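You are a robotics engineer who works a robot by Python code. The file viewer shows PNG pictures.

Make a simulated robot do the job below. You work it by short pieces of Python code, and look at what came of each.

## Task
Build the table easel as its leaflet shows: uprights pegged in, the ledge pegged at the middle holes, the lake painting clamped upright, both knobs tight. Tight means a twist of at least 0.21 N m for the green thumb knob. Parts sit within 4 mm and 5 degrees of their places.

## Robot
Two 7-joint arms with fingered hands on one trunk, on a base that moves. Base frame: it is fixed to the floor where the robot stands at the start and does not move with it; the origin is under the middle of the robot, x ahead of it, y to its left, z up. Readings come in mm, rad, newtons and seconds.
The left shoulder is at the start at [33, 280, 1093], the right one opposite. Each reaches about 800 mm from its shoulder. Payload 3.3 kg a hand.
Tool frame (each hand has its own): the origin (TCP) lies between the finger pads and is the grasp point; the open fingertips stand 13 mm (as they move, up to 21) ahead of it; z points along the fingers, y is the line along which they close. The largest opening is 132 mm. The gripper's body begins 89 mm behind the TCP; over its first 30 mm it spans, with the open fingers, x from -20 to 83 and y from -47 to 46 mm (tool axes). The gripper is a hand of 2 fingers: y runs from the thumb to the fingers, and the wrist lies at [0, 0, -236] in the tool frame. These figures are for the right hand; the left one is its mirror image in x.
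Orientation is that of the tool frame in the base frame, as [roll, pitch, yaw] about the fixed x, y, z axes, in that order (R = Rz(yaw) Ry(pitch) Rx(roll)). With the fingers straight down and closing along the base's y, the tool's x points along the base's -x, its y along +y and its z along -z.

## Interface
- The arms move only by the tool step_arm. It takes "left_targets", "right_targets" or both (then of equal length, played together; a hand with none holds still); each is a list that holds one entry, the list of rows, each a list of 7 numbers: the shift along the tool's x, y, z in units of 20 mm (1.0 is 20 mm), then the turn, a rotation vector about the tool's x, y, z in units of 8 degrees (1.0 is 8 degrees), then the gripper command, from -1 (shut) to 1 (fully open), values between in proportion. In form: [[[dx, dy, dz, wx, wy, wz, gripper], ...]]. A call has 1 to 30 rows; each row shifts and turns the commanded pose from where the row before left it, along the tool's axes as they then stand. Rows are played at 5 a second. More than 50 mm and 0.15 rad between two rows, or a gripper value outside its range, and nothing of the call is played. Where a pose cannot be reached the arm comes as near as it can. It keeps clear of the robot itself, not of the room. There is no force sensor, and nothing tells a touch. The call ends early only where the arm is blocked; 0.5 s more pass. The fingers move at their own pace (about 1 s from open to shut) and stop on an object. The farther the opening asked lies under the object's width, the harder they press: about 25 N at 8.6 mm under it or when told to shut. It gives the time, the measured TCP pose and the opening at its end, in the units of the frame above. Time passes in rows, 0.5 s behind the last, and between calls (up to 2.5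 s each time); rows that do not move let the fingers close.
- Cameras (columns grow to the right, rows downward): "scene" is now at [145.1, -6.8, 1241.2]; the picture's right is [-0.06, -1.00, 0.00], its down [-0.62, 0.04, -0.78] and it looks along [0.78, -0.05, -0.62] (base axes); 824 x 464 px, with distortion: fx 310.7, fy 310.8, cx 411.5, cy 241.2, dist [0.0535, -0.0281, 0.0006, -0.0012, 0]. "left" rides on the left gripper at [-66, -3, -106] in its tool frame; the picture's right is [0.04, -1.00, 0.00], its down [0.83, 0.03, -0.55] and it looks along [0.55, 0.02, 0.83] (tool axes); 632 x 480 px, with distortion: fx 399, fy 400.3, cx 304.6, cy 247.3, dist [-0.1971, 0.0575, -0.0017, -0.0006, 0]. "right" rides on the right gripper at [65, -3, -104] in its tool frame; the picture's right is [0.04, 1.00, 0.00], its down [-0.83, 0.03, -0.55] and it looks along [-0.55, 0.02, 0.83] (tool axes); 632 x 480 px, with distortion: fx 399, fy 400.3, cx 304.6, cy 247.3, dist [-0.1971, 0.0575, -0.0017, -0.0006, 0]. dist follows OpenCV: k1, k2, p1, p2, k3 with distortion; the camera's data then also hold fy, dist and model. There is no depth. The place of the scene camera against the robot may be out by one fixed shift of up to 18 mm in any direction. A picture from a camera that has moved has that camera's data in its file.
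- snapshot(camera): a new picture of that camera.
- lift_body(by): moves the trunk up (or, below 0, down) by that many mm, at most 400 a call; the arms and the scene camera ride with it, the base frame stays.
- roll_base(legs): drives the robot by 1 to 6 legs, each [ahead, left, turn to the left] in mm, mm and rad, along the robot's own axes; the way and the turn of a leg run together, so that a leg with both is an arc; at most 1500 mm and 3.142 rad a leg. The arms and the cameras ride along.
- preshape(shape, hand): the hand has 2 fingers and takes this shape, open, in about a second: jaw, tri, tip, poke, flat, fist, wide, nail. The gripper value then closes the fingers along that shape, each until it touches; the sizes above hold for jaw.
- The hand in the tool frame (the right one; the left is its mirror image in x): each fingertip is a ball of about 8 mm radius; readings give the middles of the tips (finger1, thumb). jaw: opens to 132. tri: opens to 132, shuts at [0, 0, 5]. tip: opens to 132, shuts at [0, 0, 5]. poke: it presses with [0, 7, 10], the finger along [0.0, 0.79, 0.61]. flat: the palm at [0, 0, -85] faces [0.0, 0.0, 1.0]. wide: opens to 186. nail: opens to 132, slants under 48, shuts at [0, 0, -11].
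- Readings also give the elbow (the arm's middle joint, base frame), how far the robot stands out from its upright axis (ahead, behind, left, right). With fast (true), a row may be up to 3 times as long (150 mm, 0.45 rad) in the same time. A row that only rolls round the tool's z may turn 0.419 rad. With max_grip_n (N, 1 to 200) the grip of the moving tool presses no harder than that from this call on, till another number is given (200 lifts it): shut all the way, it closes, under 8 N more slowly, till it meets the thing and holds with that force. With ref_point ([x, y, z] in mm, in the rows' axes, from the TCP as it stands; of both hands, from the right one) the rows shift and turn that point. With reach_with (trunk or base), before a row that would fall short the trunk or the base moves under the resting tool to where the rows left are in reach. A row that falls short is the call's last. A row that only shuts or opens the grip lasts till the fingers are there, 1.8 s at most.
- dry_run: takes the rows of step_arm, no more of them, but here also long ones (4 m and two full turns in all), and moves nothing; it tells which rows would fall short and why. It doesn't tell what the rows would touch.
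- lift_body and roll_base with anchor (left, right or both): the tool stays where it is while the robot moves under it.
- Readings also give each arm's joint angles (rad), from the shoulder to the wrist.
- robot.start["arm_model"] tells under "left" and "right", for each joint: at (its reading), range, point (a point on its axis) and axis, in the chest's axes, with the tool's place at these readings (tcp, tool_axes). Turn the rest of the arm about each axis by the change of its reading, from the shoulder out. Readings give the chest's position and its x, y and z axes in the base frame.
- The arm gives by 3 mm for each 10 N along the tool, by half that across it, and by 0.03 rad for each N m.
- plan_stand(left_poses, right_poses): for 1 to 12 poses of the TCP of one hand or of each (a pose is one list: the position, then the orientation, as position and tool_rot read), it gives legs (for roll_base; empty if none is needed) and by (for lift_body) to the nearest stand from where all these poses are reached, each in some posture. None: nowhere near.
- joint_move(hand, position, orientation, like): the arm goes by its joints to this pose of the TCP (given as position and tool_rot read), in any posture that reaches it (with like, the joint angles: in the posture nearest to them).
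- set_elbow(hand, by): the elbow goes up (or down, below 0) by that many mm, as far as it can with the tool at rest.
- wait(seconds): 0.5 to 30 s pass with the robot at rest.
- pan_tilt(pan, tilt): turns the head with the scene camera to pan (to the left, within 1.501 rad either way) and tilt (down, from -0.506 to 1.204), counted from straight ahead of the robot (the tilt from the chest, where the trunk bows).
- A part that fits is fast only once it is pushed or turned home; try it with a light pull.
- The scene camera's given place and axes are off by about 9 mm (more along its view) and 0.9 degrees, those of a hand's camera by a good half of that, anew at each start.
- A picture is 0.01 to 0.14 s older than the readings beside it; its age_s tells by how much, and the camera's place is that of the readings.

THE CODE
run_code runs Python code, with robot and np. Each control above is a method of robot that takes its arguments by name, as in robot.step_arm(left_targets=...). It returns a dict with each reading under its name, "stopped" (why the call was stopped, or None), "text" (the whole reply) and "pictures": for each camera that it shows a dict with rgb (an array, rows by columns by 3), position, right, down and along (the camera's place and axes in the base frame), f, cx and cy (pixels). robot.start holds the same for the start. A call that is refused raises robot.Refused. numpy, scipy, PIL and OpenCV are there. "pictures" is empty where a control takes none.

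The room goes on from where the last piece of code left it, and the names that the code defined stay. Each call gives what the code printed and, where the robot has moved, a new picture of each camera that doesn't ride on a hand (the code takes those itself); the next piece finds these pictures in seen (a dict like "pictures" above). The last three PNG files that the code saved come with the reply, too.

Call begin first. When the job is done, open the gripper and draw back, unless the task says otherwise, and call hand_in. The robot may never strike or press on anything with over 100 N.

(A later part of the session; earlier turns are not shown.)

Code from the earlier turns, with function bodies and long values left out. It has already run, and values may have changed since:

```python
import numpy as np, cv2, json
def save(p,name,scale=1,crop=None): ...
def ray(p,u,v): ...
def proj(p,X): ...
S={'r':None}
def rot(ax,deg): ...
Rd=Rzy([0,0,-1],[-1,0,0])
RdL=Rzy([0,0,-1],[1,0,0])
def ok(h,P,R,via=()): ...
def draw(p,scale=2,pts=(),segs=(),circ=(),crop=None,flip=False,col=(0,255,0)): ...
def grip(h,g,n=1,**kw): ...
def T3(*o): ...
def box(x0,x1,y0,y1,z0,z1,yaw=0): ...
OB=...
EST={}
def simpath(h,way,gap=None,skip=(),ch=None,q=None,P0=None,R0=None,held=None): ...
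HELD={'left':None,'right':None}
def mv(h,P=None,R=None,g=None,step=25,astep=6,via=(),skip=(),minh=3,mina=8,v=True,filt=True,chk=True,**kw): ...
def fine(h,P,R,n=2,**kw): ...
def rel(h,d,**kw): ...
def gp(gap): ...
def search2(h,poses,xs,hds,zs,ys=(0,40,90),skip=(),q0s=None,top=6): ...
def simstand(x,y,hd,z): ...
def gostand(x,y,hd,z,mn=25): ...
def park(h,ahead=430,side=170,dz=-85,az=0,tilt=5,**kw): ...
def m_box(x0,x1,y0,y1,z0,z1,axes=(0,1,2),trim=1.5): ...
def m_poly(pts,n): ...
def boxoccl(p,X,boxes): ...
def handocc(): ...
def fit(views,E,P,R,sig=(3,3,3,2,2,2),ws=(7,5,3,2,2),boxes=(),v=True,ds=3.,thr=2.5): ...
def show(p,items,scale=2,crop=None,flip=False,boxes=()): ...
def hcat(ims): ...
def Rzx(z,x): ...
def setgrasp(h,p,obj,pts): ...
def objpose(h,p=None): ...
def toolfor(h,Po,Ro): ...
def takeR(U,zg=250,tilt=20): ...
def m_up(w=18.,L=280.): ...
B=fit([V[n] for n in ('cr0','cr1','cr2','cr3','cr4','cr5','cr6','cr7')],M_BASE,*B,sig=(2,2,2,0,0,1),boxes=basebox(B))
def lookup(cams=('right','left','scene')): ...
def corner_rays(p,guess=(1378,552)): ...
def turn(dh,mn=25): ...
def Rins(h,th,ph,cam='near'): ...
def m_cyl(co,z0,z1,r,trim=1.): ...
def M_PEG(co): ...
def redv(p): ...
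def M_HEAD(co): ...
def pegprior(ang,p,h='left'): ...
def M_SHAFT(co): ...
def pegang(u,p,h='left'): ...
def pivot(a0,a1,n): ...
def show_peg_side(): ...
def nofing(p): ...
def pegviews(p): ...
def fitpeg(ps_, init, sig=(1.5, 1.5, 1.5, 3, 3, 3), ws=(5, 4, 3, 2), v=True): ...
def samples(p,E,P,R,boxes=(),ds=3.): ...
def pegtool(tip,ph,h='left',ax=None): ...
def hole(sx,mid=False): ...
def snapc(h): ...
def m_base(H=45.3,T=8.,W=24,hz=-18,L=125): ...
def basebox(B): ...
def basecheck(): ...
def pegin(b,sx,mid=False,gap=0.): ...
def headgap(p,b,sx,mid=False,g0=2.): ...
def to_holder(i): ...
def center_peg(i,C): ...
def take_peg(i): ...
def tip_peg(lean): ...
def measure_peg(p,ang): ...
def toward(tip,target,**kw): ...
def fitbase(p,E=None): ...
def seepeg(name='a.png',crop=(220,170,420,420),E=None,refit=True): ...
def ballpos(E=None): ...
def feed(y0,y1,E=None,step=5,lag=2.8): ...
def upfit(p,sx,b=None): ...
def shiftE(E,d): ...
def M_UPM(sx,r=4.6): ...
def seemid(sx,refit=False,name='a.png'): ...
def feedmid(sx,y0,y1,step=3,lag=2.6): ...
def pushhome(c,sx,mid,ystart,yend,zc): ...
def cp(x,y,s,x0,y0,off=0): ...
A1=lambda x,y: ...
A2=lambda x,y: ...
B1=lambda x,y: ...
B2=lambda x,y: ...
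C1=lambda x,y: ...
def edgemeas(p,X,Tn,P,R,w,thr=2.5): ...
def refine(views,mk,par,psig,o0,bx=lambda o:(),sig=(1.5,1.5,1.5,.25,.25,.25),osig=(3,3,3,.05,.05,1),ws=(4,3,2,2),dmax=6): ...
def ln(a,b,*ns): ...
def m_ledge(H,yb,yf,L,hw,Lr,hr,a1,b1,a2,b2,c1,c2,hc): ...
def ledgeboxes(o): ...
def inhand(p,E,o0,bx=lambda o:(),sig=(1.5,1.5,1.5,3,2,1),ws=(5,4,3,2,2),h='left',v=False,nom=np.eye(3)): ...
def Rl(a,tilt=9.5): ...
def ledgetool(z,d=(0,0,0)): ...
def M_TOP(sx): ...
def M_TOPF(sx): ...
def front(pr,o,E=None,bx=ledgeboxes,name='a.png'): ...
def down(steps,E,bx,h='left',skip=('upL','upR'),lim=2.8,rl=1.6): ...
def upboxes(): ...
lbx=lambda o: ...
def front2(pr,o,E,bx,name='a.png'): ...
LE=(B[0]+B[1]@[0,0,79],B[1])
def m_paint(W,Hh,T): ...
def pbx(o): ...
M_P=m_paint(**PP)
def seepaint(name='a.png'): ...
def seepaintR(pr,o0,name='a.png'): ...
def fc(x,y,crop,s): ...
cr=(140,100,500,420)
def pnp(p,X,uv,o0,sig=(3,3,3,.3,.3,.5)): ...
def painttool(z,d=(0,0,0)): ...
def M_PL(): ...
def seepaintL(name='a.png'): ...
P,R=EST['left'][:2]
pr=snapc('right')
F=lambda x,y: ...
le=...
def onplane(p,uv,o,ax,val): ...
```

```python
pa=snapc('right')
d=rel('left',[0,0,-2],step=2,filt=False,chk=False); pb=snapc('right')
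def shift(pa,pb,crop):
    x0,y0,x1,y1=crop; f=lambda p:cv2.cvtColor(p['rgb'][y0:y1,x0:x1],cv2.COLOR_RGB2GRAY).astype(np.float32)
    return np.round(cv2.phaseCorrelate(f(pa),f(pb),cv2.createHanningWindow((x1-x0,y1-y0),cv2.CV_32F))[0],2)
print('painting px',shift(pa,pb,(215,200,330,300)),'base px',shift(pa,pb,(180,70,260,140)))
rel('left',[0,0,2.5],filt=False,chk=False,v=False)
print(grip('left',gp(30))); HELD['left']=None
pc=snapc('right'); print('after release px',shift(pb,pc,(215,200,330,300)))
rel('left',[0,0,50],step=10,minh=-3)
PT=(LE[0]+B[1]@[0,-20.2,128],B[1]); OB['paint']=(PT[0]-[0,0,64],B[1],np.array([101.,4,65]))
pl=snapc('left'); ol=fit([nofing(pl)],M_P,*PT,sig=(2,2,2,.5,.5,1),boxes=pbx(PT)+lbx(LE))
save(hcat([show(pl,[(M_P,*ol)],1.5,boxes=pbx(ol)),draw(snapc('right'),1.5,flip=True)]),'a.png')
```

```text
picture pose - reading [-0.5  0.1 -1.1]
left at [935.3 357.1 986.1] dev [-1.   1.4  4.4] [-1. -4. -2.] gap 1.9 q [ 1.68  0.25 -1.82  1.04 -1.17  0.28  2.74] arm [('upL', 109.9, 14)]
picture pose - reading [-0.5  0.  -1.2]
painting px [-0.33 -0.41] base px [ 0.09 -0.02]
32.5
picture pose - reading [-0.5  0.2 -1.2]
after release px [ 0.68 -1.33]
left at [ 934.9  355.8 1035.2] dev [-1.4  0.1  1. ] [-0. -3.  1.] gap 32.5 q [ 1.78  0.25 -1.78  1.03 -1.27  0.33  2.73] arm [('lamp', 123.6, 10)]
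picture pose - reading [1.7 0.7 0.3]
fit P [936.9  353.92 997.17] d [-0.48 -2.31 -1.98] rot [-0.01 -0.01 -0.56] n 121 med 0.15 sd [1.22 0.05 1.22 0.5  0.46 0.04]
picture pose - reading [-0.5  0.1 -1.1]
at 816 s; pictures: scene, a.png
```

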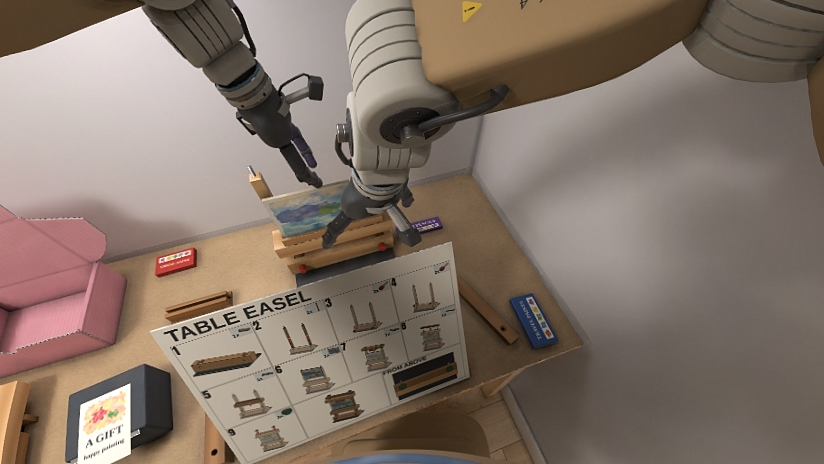

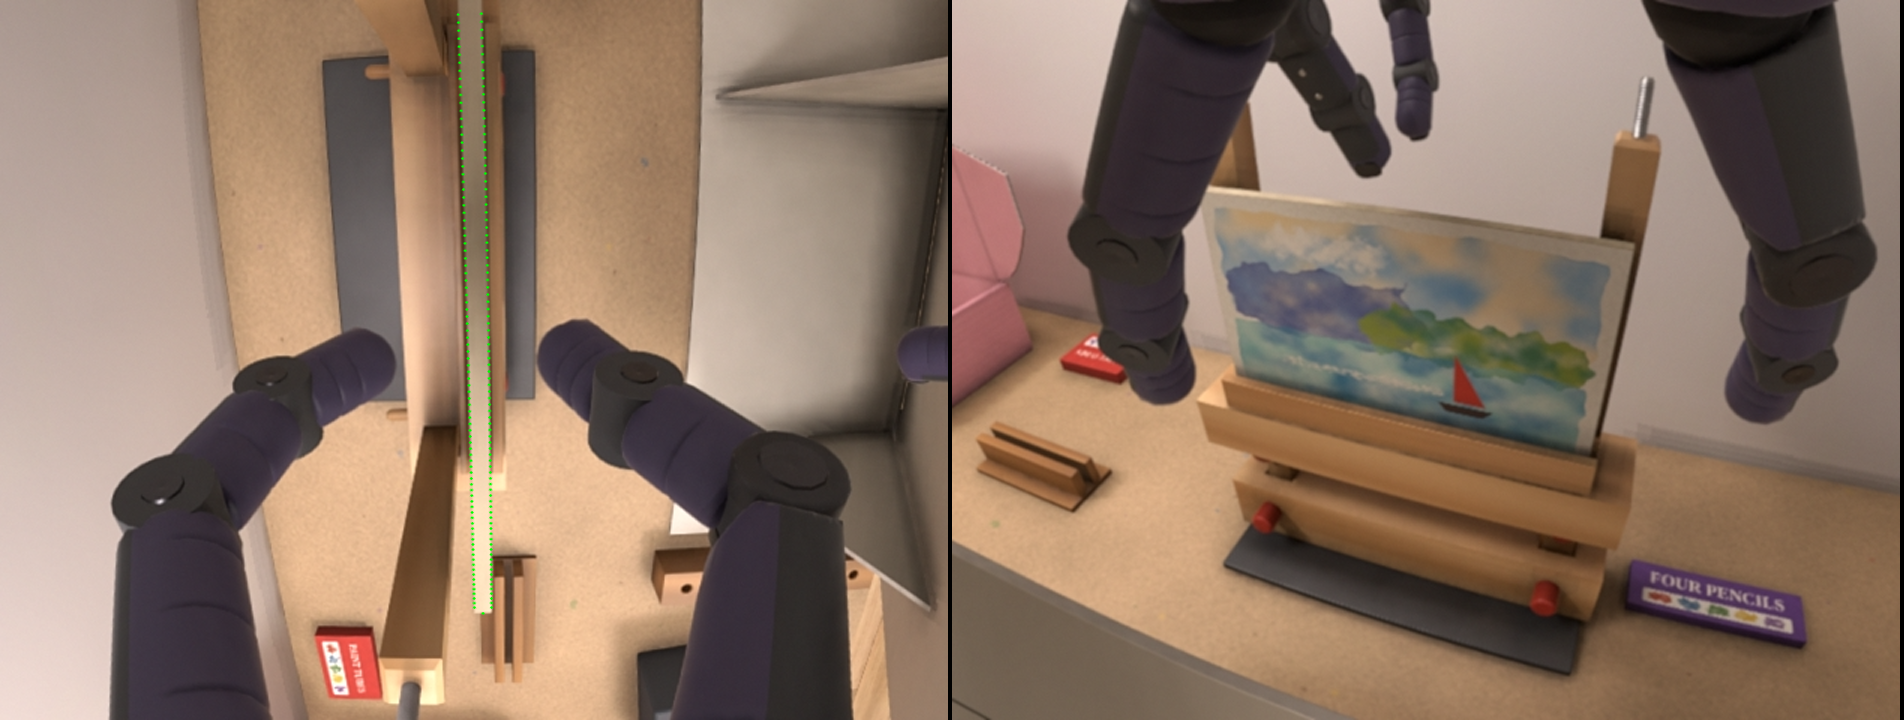

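```python
park('right',side=110,ahead=400,dz=-110,az=20)
mv('left',[930,290,1080],None)
mv('left',[800,260,1090],rot('y',-10)@rot('z',30)@RdL)
park('left',side=170,ahead=440,dz=-120,az=0,tilt=10)
print(OB['clampbar'])
print(simstand(480,-165,90,1279))
```

```text
right at [1143.5  151.7 1169.5] dev [ 2.2 -1.3 -1. ] [-2. -1.  1.] gap 130.7 q [ 2.39  0.1  -2.    1.58 -1.22  0.71  1.1 ] arm [('wallR', 65.4, 7)]
left at [ 930.4  289.6 1080.1] dev [ 0.4 -0.4  0.1] [ 1. -2.  2.] gap 32.2 q [ 1.85  0.38 -1.61  1.48 -1.38  0.24  3.04] arm [('lamp', 86.6, 12)]
left at [ 801.2  259.4 1090.3] dev [ 1.2 -0.6  0.3] [-5.  2. -3.] gap 32.2 q [ 2.17  0.71 -1.98  1.9  -1.23  0.43  2.06] arm [('lamp', 88.3, 12)]
left at [ 888.6  281.8 1159.7] dev [-0.1  1.5  0.3] [-2.  3. -5.] gap 32.2 q [ 2.34  0.26 -2.03  1.61 -1.25  0.55  1.31] arm [('lamp', 71.6, 13)]
(array([294. , 151.5, 767.5]), array([[1., 0., 0.],
       [0., 1., 0.],
       [0., 0., 1.]]), array([ 28. , 125.5,  28.5]))
[('r:wallR', 67.6, 41), ('l:lamp', 74.1, 47), ('r:lamp', 89.2, 48), ('l:upL', 123.6, 9)]
at 825 s; pictures: scene
```

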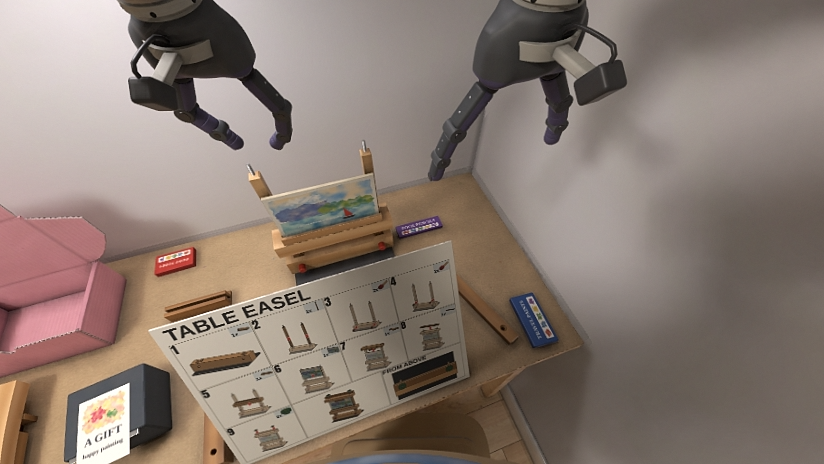

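```python
Rc_=rot('y',-12)@rot('z',-90)@RdL; Rck=rot('z',90)@Rc_
pk=[(np.array([292,151,790.]),Rck),(np.array([292,151,930.]),Rck),(np.array([292,60,850.]),rot('x',40)@RdL)]
a=search2('left',pk,[450,520,600],[75,90],[1150,1220,1280],ys=(0,50,100),q0s=[[1.7,.5,-2.0,1.4,-1.2,.3,1.2]],top=5)
pl_=[(B[0]+[0,-8,z],Rc_) for z in (320,235)]
a=search2('left',pl_,[880,920,960,1000],[60,66,72,80],[1240,1280,1320],ys=(0,),q0s=[[1.7,.5,-2.0,1.2,-1.2,.3,-.4]],top=5)
```

```text
37.0 (520, -210, 90, 1280) 0.19 175.1 [ 1.37  0.48 -2.13  1.73 -0.86 -0.49  1.19] [ 1.71  0.56 -1.99  2.09 -1.19 -0.28  1.49] [ 1.14  0.59 -2.29  2.33 -0.53 -1.62  1.11]
35.5 (520, -284, 75, 1280) 0.18 175.1 [ 1.37  0.76 -2.14  1.74 -0.8  -0.46  1.17] [ 1.74  0.87 -2.04  2.09 -1.19 -0.28  1.44] [ 1.18  0.79 -2.33  2.34 -0.51 -1.59  1.23]
22.5 (600, -160, 90, 1280) 0.11 175.1 [ 1.34  0.81 -2.17  1.94 -0.75 -0.6   0.97] [ 1.74  0.9  -2.05  2.32 -1.2  -0.37  1.36] [ 1.02  0.73 -2.34  2.4  -1.26 -1.8   1.81]
11.1 (600, -284, 75, 1280) 0.06 175.1 [ 1.37  1.   -2.18  1.76 -0.68 -0.41  0.92] [ 1.79  1.16 -2.09  2.09 -1.16 -0.27  1.14] [ 1.22  0.74 -2.49  2.32 -1.41 -1.64  2.27]
10.8 (600, -210, 90, 1280) 0.05 175.1 [ 1.38  0.73 -2.16  1.76 -0.75 -0.45  0.93] [ 1.75  0.84 -2.05  2.11 -1.14 -0.28  1.21] [ 1.21  0.59 -2.42  2.33 -1.41 -1.62  2.09]
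36.1 (920, -187, 72, 1320) 0.18 59.0 [ 1.88 -0.01 -2.14  0.61 -1.29  0.76 -0.56] [ 1.71  0.05 -2.06  0.69 -1.15  0.56 -0.5 ]
32.7 (880, -194, 66, 1320) 0.16 55.9 [ 1.88  0.07 -2.07  0.67 -1.3   0.67 -0.48] [ 1.71  0.12 -2.02  0.75 -1.16  0.5  -0.42]
32.0 (960, -187, 72, 1320) 0.16 52.1 [ 1.9   0.19 -2.01  0.86 -1.31  0.6  -0.54] [ 1.73  0.23 -1.99  0.92 -1.16  0.46 -0.49]
31.1 (920, -187, 72, 1280) 0.16 68.5 [ 1.96 -0.08 -2.3   0.52 -1.31  0.96 -0.59] [ 1.8   0.05 -2.05  0.71 -1.22  0.61 -0.51]
30.8 (960, -177, 80, 1320) 0.15 71.6 [ 1.86 -0.18 -2.38  0.45 -1.18  1.02 -0.6 ] [ 1.69 -0.13 -2.24  0.48 -1.11  0.78 -0.59]
at 825 s; pictures: none, as the robot has not moved
```

```python
gostand(520,-235,90,1270)
grip('left',1)
CV=[]
for P,R in (([292,170,900],rot('x',-8)@RdL),([292,60,860],rot('x',15)@RdL),([330,10,815],rot('z',12)@rot('x',35)@RdL)):
    try:
        print(ok('left',P,R)[0]); mv('left',P,R); CV.append(snapc('left'))
    except Exception as e: print(e)
for i,p in enumerate(CV): save(draw(p,1.7,flip=True),f'{"abc"[i]}.png')
```

```text
[('r:wallR', 67.6, 41), ('l:lamp', 75.2, 47), ('l:upL', 123.6, 9), ('r:lamp', 144.4, 48)]
base (array([ 524.572, -230.527]), np.float64(89.2577519522176)) chest [ 525.317 -223.794 1271.5  ]
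L [ 355.193  209.949 1153.6  ] R [ 639.138  166.657 1162.4  ]
True
left at [293.1 170.1 897.8] dev [ 1.1  0.1 -2.2] [ 1.  3. -2.] gap 131.0 q [ 1.71  0.37 -2.13  1.48 -1.13  0.28  1.11] arm [('lid', 265.0, 14)]
picture pose - reading [-0.2 -1.2 -0.8]
True
left at [291.4  61.2 861.4] dev [-0.6  1.2  1.4] [-1. -3.  3.] gap 131.0 q [ 1.57  0.49 -2.21  2.31 -1.12 -0.68  1.75] arm [('clampbar', 246.5, 14)]
picture pose - reading [ 0.6 -0.4 -2.6]
False
!! ["left hand out of reach, approached as far as the arm can: row 3 (row 3: the arm would meet the robot's body; short by 19.0 mm and 0.087 rad)"]
left P [311.9  33.7 837.9] z [-0.052  0.425 -0.904] y [ 0.994  0.11  -0.005] gap 131.0 q [1.443, -0.072, -2.47, 2.34, -1.489, -0.932, 2.77] elb [ 288.   82. 1209.]
move fell short
at 837 s; pictures: scene, a.png, b.png
```

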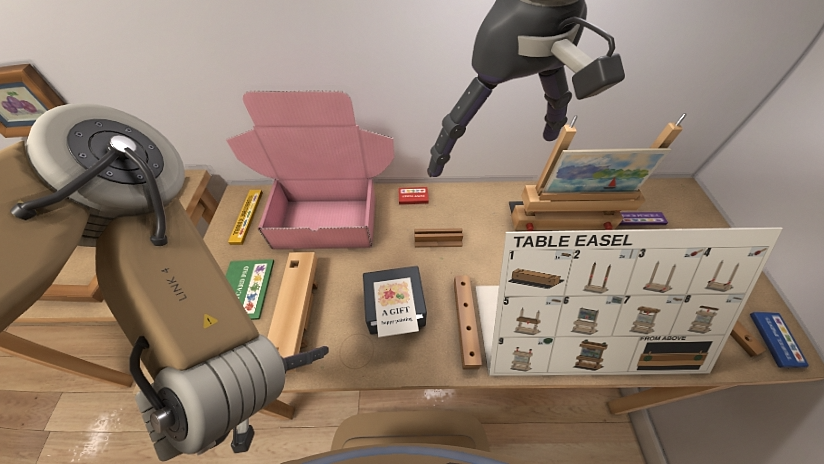

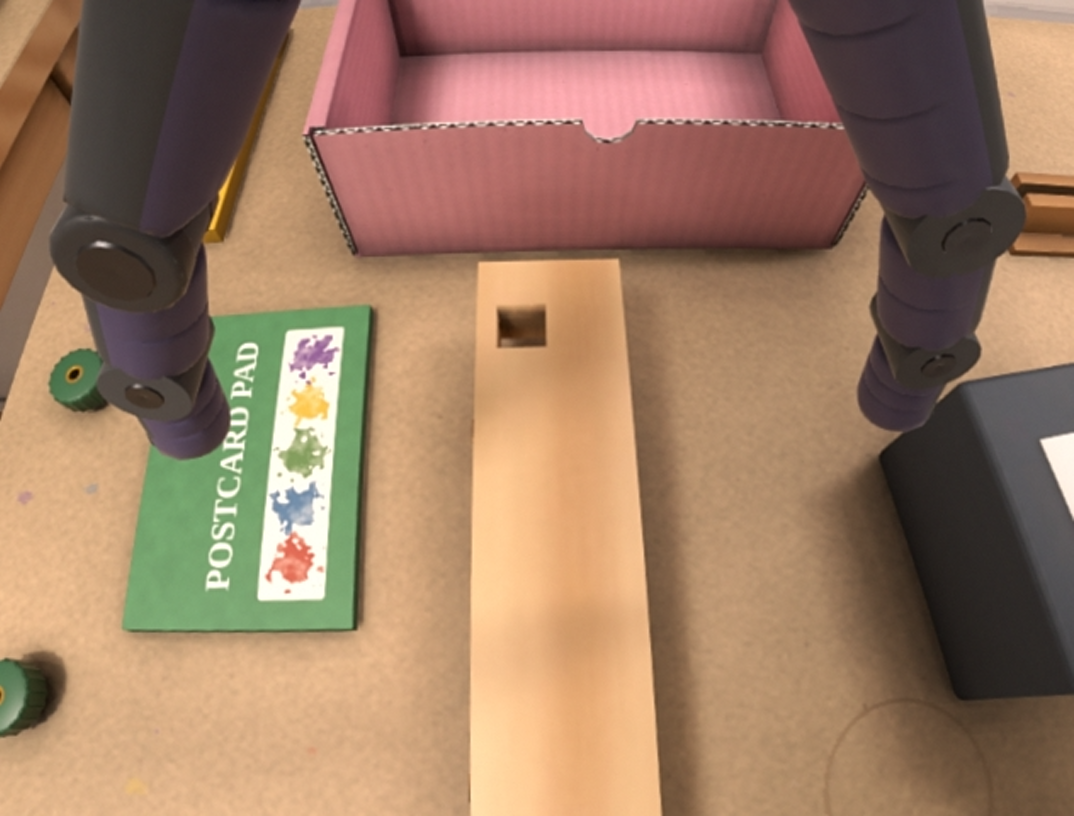

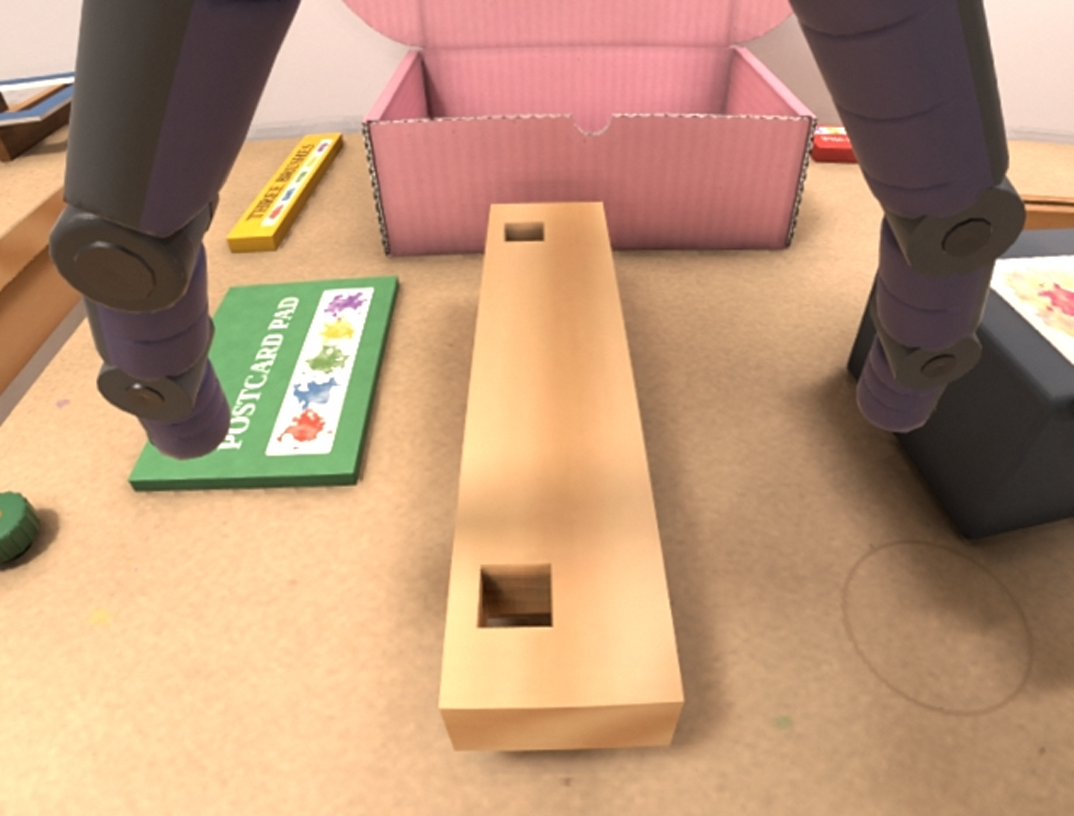

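```python
CV.append(snapc('left'))
mv('left',[292,130,880],rot('x',12)@RdL); CV.append(snapc('left'))
mv('left',[340,150,860],rot('z',60)@RdL); CV.append(snapc('left'))
def m_clamp(H,yb,yf,L,hw):
    E=m_box(-L,L,yf,yb,-H,0)
    for sx in (-95,95): E+=m_poly([[sx-hw,-hw,0],[sx+hw,-hw,0],[sx+hw,hw,0],[sx-hw,hw,0]],[0,0,1])
    return E
C0=(np.array([283.3,151.5,795.]),rot('z',89.3))
CP,os_,CG=refine([nofing(v) for v in CV],m_clamp,dict(H=22.,yb=17.,yf=-37.,L=125.,hw=9.2),dict(H=6,yb=1.5,yf=2,L=1,hw=.5),C0,ws=(10,6,4,3,2,2))
M_C=m_clamp(**CP)
save(hcat([show(CV[2],[(M_C,*os_[2])],1.4,flip=True),show(CV[4],[(M_C,*os_[4])],1.4,flip=True)]),'a.png')
```

```text
picture pose - reading [-0.9 -0.1 -0.8]
left at [292.2 130.4 880.5] dev [0.2 0.4 0.5] [ 1.  4. -0.] gap 131.0 q [ 1.68  0.54 -2.15  2.07 -1.04 -0.38  1.47] arm [('clampbar', 267.4, 14)]
left at [339.2 150.4 858.6] dev [-0.8  0.4 -1.4] [-0.  3. -2.] gap 131.0 q [ 1.55  0.35 -1.98  1.64 -1.16 -0.07  2.34] arm [('gift', 250.7, 14)]
picture pose - reading [-0.2 -0.6 -0.9]
{'H': 27.87, 'yb': 17.17, 'yf': -39.04, 'L': 125.04, 'hw': 9.18} med 0.08800000000000001 pose [283.2 151.7 794.6] [ 0.01 -0.01 -0.04]
[[ 0.8 -0.5  0.   0.1 -0.   0. ]
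 [ 0.6  0.6 -0.8  0.1 -0.1 -0. ]
 [-0.7 -0.3  0.7 -0.1 -0.1 -0. ]
 [ 0.6  0.9  0.9  0.1 -0.   0. ]
 [-1.3 -0.6 -0.9  0.  -0.   0. ]]
at 841 s; pictures: scene, a.png
```

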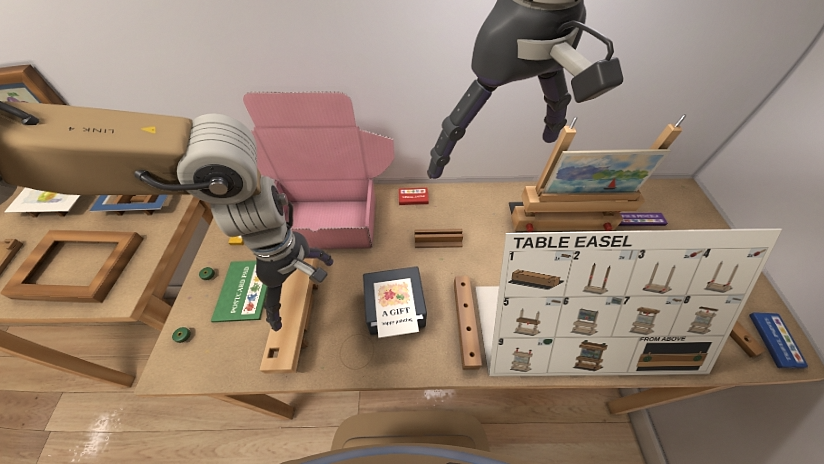

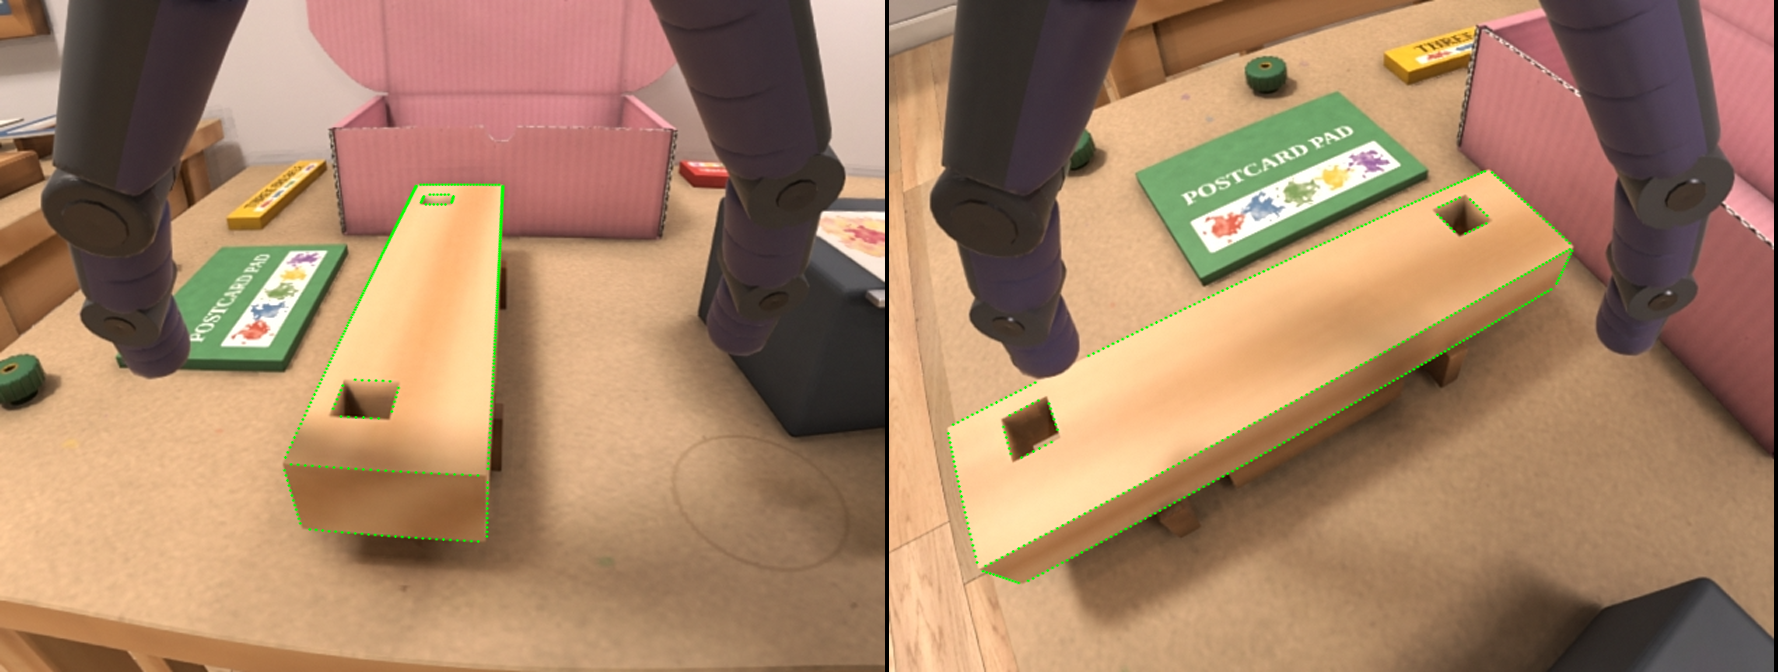

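```python
def cbx(o): return [(o[0]+o[1]@[0,-11,-14],o[1],np.array([124,27,13.]))]
Rg=rot('z',-0.74)@Rck
Pg=CG[0]+CG[1]@[0,-11,-9]-5*Rg[:,2]; print(Pg)
mv('left',Pg+[0,0,80],Rg,via=[([310,150,880],rot('z',20)@RdL)])
grip('left',gp(72))
pa=snapc('left'); oa=inhand(pa,M_C,CG,cbx,sig=(3,3,2,.3,.3,1),nom=rot('z',90),v=True)
fine('left',Pg,Rg,n=2,step=10,skip=['clampbar'])
pb=snapc('left'); ob=inhand(pb,M_C,CG,cbx,sig=(3,3,2,.3,.3,1),nom=rot('z',90),v=True)
save(hcat([show(pa,[(M_C,*oa)],1.3,flip=True),show(pb,[(M_C,*ob)],1.3,flip=True)]),'a.png')
```

```text
[294.159 150.549 790.528]
left at [294.1 149.9 871. ] dev [-0.1 -0.7  0.5] [-1.  2.  1.] gap 131.0 q [ 1.68  0.51 -2.18  1.96 -0.98 -0.33  1.39] arm [('clampbar', 257.7, 14)]
fit P [283.22 152.03 794.68] d [0.05 0.3  0.04] rot [ 0.01 -0.03 -0.06] n 154 med 0.08 sd [0.05 0.48 0.24 0.17 0.27 0.04]
ball in part [ -1.1 -10.9  71. ] rot [ 0.01 -0.04 -0.81] at [283.2 152.  794.7]
left at [294.  150.8 791.5] dev [-0.1  0.3  1. ] [ 6. -1.  1.] gap 73.2 q [ 1.41  0.49 -2.15  1.74 -0.85 -0.45  1.18] arm [('gift', 210.0, 14)]
picture pose - reading [1.8 0.1 0.1]
fit P [284.46 152.91 795.37] d [1.29 1.18 0.73] rot [ 0.03 -0.01 -0.12] n 165 med 0.07 sd [0.04 0.48 0.09 0.07 0.24 0.03]
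ball in part [ -0.7 -11.4  -8.7] rot [ 0.04 -0.02 -0.87] at [284.5 152.9 795.4]
at 850 s; pictures: scene, a.png
```

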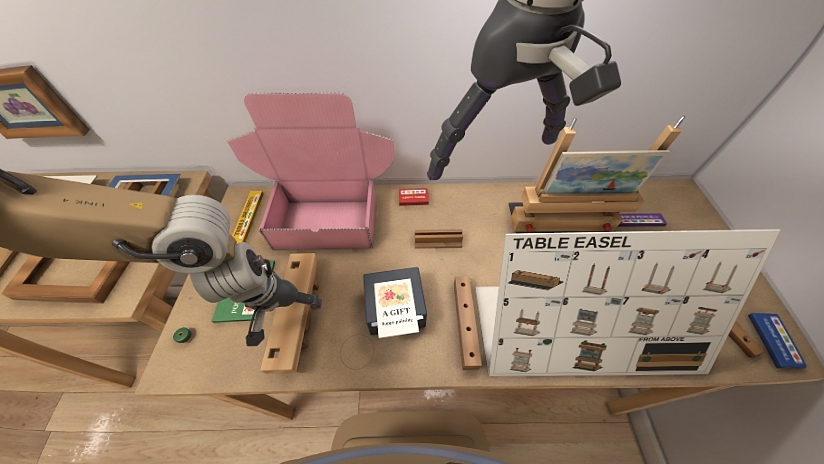

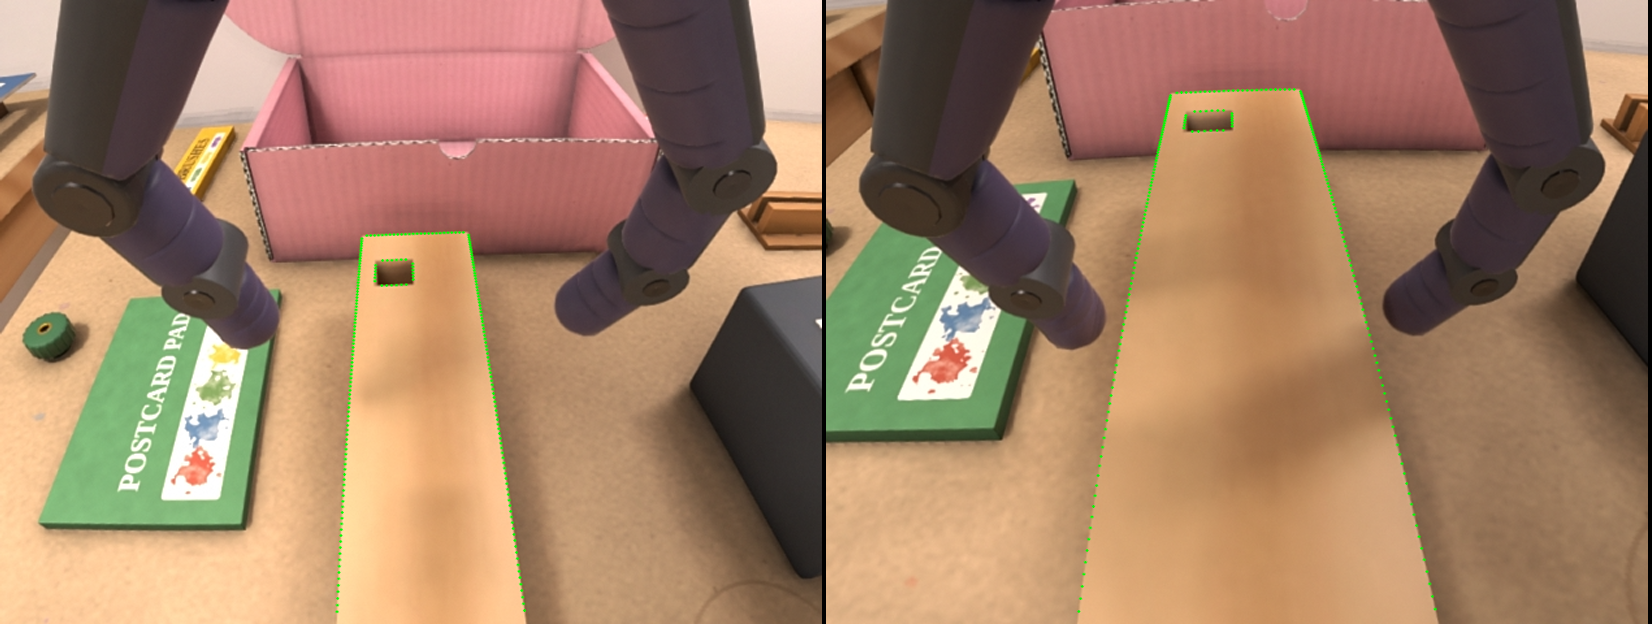

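```python
rel('left',[0,0.5,-0.5],filt=False,skip=['clampbar'],v=False)
print(grip('left',-1,n=2,max_grip_n=200))
pa=snapc('left'); oa=inhand(pa,M_C,ob,cbx,sig=(3,3,2,.5,.5,1),nom=rot('z',90),v=True)
rel('left',[0,0,15],step=4,filt=False,skip=['clampbar'])
pb=snapc('left'); ob=inhand(pb,M_C,(oa[0]+[0,0,15],oa[1]),cbx,sig=(1,1,1,3,3,1),ws=(8,5,3,2,2),nom=rot('z',90),v=True)
save(hcat([show(pa,[(M_C,*oa)],1.3,flip=True),show(pb,[(M_C,*ob)],1.3,flip=True)]),'a.png')
```

```text
50.0
picture pose - reading [ 2.3  0.3 -1.4]
fit P [284.58 152.73 794.6 ] d [ 0.11 -0.18 -0.77] rot [-0.02  0.12  0.07] n 166 med 0.08 sd [0.05 0.48 0.1  0.07 0.31 0.03]
ball in part [ -0.5 -10.3  -9.9] rot [ 0.02  0.1  -0.8 ] at [284.6 152.7 794.6]
left at [294.  151.4 806.5] dev [-0.1  0.2  1.2] [4. 1. 3.] gap 50.1 q [ 1.44  0.5  -2.13  1.78 -0.89 -0.44  1.21] arm [('gift', 221.8, 14)]
picture pose - reading [ 1.1  0.1 -1.1]
fit P [284.92 153.05 810.38] d [0.34 0.32 0.78] rot [0.21 0.04 0.03] n 165 med 0.09 sd [0.07 0.45 0.12 0.07 0.4  0.03]
ball in part [ -0.4 -10.3  -9.8] rot [ 0.23  0.13 -0.77] at [284.9 153.1 810.4]
at 853 s; pictures: scene, a.png
```

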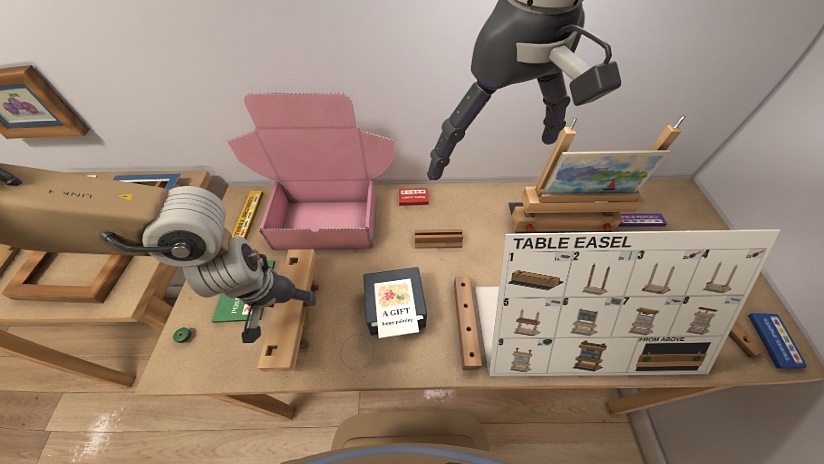

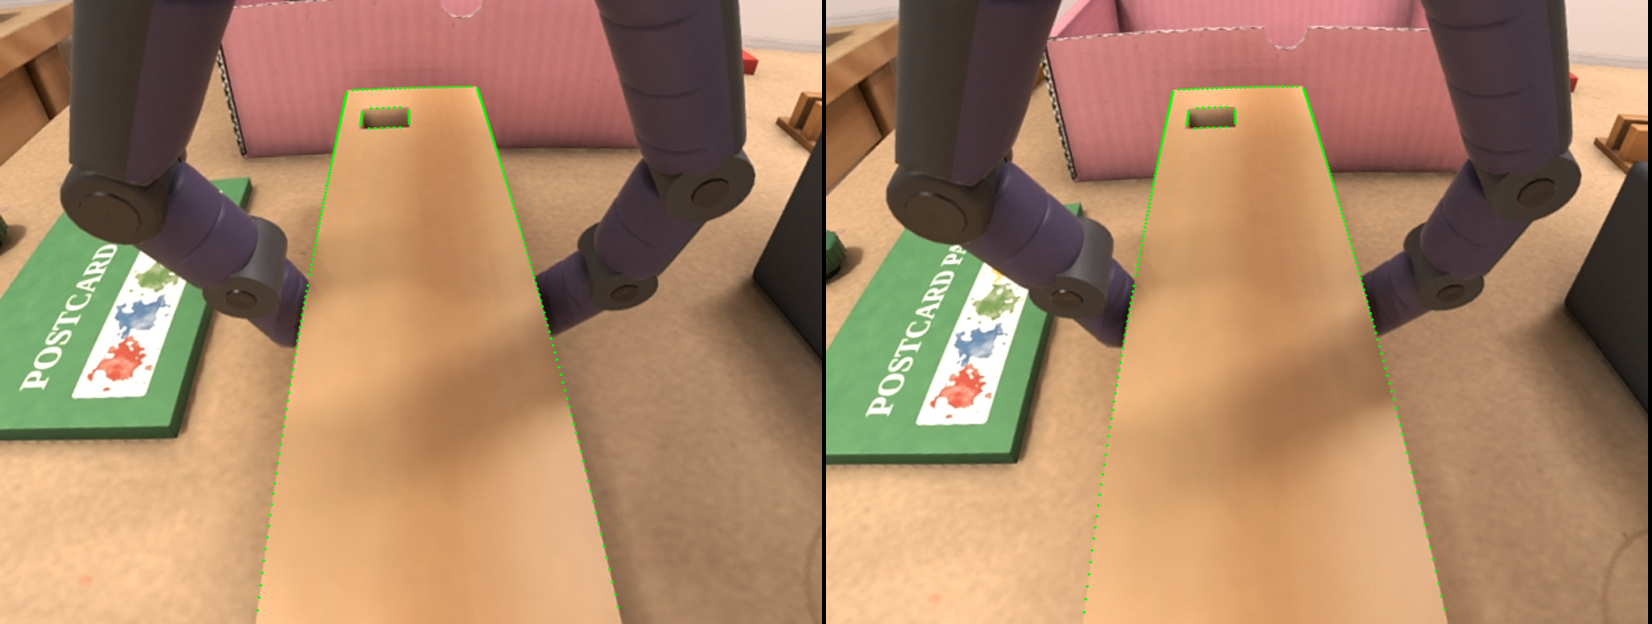

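```python
CLAMP_S=[[x,y,z,r] for x in np.linspace(-113,113,13) for y,z,r in ((-26,-14,15),(4,-14,15))]+[[x,-28,-40,12] for x in (-35,-12,12,35)]
setgrasp('left',pb,ob,CLAMP_S)
OB['rests']=box(268,330,60,240,738,768); del OB['clampbar']
rel('left',[0,0,100],step=15,minh=-25)
way=[(np.array([330,250,980.]),rot('z',-30)@Rg),(np.array([380,300,1060.]),rot('z',-60)@Rg)]
Pt,Rt=toolfor('left',[400,300,1120],np.eye(3))
print(ok('left',Pt,Rt,via=way)); s=simpath('left',way+[(Pt,Rt)],held=HELD['left']); print(s)
Rv=rot('z',80)@rot('x',52)@Rd; Pv=np.array([640,255,1075.])
print(ok('right',Pv,Rv),simpath('right',[(Pv,Rv)]))
```

```text
grasp [  2.5 -10.2  -4.6] ball centre in part [ -0.4 -10.3  -9.8]
left at [293.2 151.2 907.6] dev [-0.9  0.1  2.3] [4. 1. 3.] gap 50.0 q [ 1.7   0.56 -2.04  2.03 -1.13 -0.3   1.42] arm [('gift', 308.6, 14)]
(True, 'every row is in reach\nleft fingertips at the last pose, as now bent (base frame): [[961.0, 114.0, 1108.0], [988.0, 173.0, 1109.0]]')
{'hand': [('pink', 75.2, 59), ('rests', 100.1, 60), ('lid', 112.5, 59)], 'arm': [('lamp', 168.4, 12), ('wall', 210.8, 14)], 'err': np.float64(0.0), 'margin': np.float64(0.14), 'q': array([ 2.089, -0.043, -2.426,  0.842, -0.943,  1.071, -0.48 ])}
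(True, 'every row is in reach\nright fingertips at the last pose, as now bent (base frame): [[1131.0, -46.0, 1072.0], [1216.0, 75.0, 1073.0]]') {'hand': [('leaf', 81.7, 3), ('upL', 124.9, 29), ('gusL', 135.3, 30)], 'arm': [('lamp', 146.2, 14), ('upL', 168.3, 14)], 'err': np.float64(0.0), 'margin': np.float64(0.07), 'q': array([ 1.709,  0.715, -1.838,  1.532, -0.535,  0.527, -0.306])}
at 855 s; pictures: scene
```

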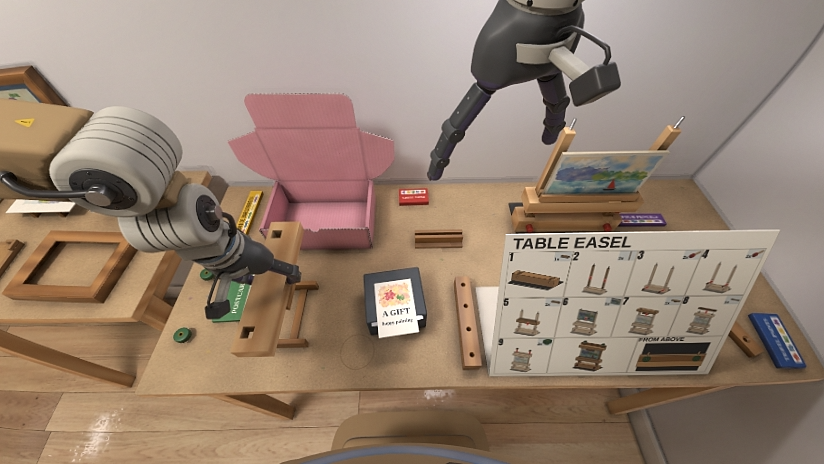

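```python
mv('right',Pv+[10,0,-15],Rv)
mv('left',Pt,Rt,via=way,step=15,astep=4)
pl=snapc('left'); o=inhand(pl,M_C,objpose('left',pl),cbx,sig=(1,1,1,2,2,1))
pr=snapc('right'); save(show(pr,[(M_C,*o)],2,flip=True),'a.png')
uv=proj(pr,o[0]+[125,-10,-25])[0]; save(draw(pr,5,flip=True,crop=(uv[0]-130,uv[1]-90,uv[0]+130,uv[1]+90)),'b.png')
```

```text
right at [ 651.4  255.  1058.1] dev [ 1.4 -0.  -1.9] [ 2. -2.  2.] gap 130.7 q [ 1.74  0.74 -1.94  1.56 -0.45  0.54 -0.3 ] arm [('leaf', 156.0, 14)]
left at [ 398.9  289.4 1113.8] dev [ 0.3 -0.3 -1.3] [-7.  5. -1.] gap 50.0 q [ 2.12 -0.02 -2.4   0.9  -0.95  1.05 -0.47] arm [('lamp', 166.9, 12)]
picture pose - reading [ 0.7 -0.8 -1.1]
ball in part [ -0.3 -10.3  -9.7] rot [-0.21 -0.03 -0.03] at [ 400.9  298.9 1117.5]
picture pose - reading [ 2.1 -0.7 -0.8]
at 864 s; pictures: scene, a.png, b.png
```

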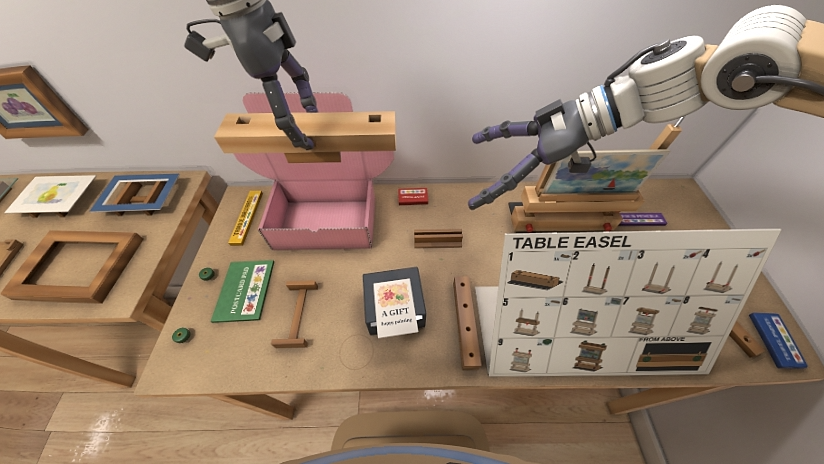

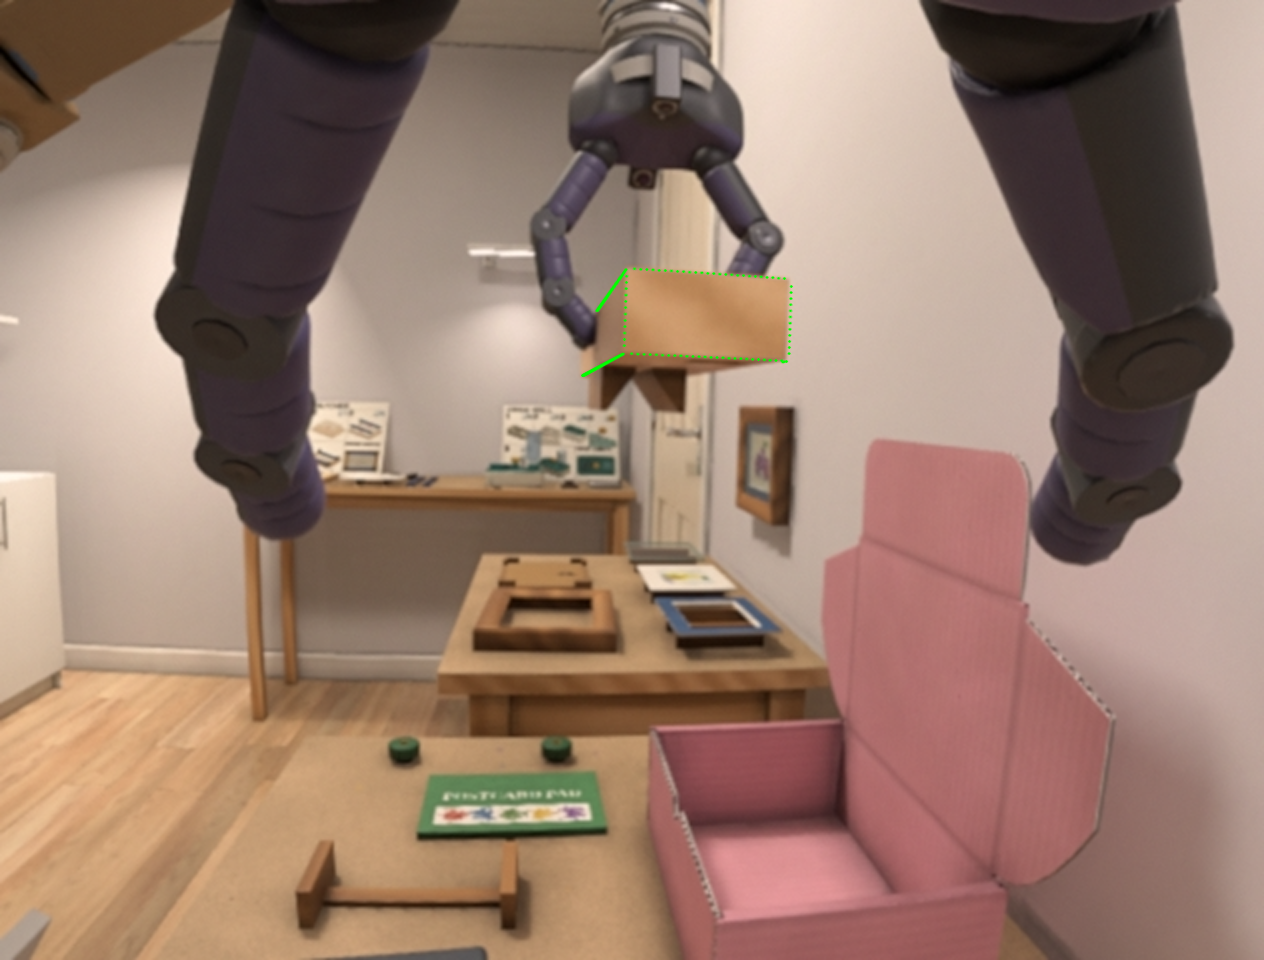

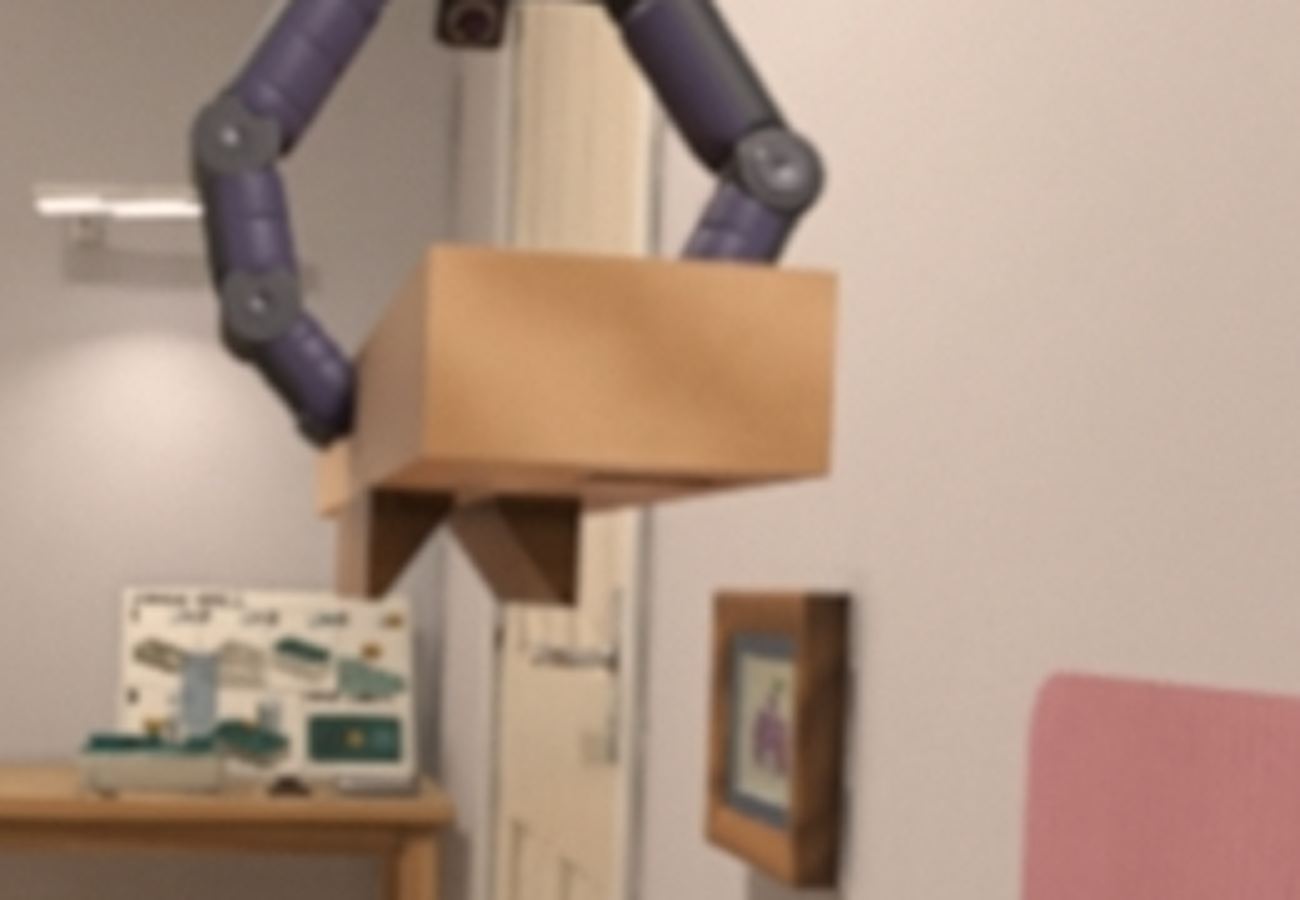

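```python
setgrasp('left',pl,o,CLAMP_S[:-4]+[[x,y,-38,12] for x in (-35,-12,12,35) for y in (-32,-10)])
park('right',side=110,ahead=400,dz=-110,az=20,via=[([650,220,1130],rot('z',50)@rot('x',25)@Rd)])
P,R=EST['left'][:2]
mv('left',[310,250,1120],rot('z',18)@R,step=15,astep=4)
print(simstand(915,-190,71,1295))
```

```text
grasp [  2.3 -10.2  -4.4] ball centre in part [ -0.3 -10.3  -9.7]
right at [ 637.5  169.3 1163.5] dev [-2.3  1.3  1.3] [-1.  3. -2.] gap 130.7 q [ 2.37  0.1  -1.98  1.56 -1.25  0.7   1.09] arm [('lamp', 139.0, 14)]
left at [ 311.2  249.1 1120. ] dev [ 1.2 -0.9  0. ] [-1. -4. -9.] gap 50.0 q [ 2.22  0.39 -2.18  1.38 -1.12  0.7  -0.23] arm [('lamp', 251.6, 12)]
[('l:lamp', 26.1, 80), ('l:upL', 59.0, 61), ('r:wallR', 61.0, 41), ('l:upR', 83.2, 59)]
at 870 s; pictures: scene
```

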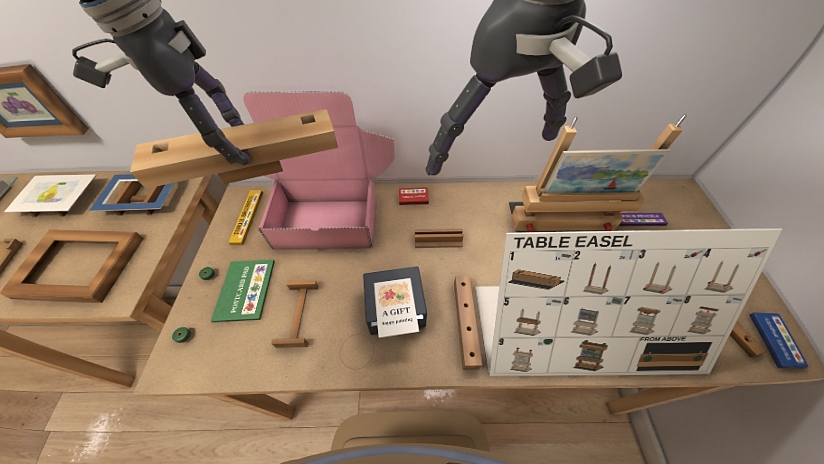

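```python
gostand(912,-190,71,1275)
pl=snapc('left'); o=inhand(pl,M_C,objpose('left',pl),cbx,sig=(1,1,1,2,2,1))
setgrasp('left',pl,o,CLAMP_S[:-4]+[[x,y,-38,12] for x in (-35,-12,12,35) for y in (-32,-10)])
def bartool(z,d=(0,0,0),yaw=0): 
    Rb=rot('z',yaw)@B[1]; return toolfor('left',B[0]+Rb@(np.array([0,0,z])+d),Rb)
Pt,Rt=bartool(320,(0,-60,0)); print(Pt)
print(simpath('left',[(Pt,Rt),bartool(312)],held=HELD['left'])); print(ok('left',*bartool(233),via=[(Pt,Rt),bartool(312)]))
```

```text
[('l:upL', 43.3, 63), ('l:lamp', 46.6, 80), ('r:wallR', 63.5, 41), ('l:upR', 68.0, 59)]
base (array([ 909.912, -184.997]), np.float64(71.55335608267518)) chest [ 914.344 -179.093 1270.1  ]
L [ 855.892  335.772 1118.7  ] R [1142.458  159.738 1163.2  ]
ball in part [ -0.4 -10.3  -9.6] rot [-0.14 -0.13 -0.41] at [ 857.7  346.1 1123. ]
grasp [  2.4 -10.3  -4.4] ball centre in part [ -0.4 -10.3  -9.6]
[ 935.399  306.155 1107.453]
{'hand': [('upR', 17.1, 57), ('upL', 17.2, 37), ('paint', 54.3, 67)], 'arm': [('lamp', 55.2, 11), ('wall', 132.4, 14)], 'err': np.float64(0.0), 'margin': np.float64(0.23), 'q': array([ 2.06 ,  0.027, -2.339,  0.865, -1.027,  0.927, -0.274])}
(True, 'every row is in reach\nleft fingertips at the last pose, as now bent (base frame): [[1481.0, -40.0, 1016.0], [1508.0, 19.0, 1017.0]]')
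at 873 s; pictures: scene
```

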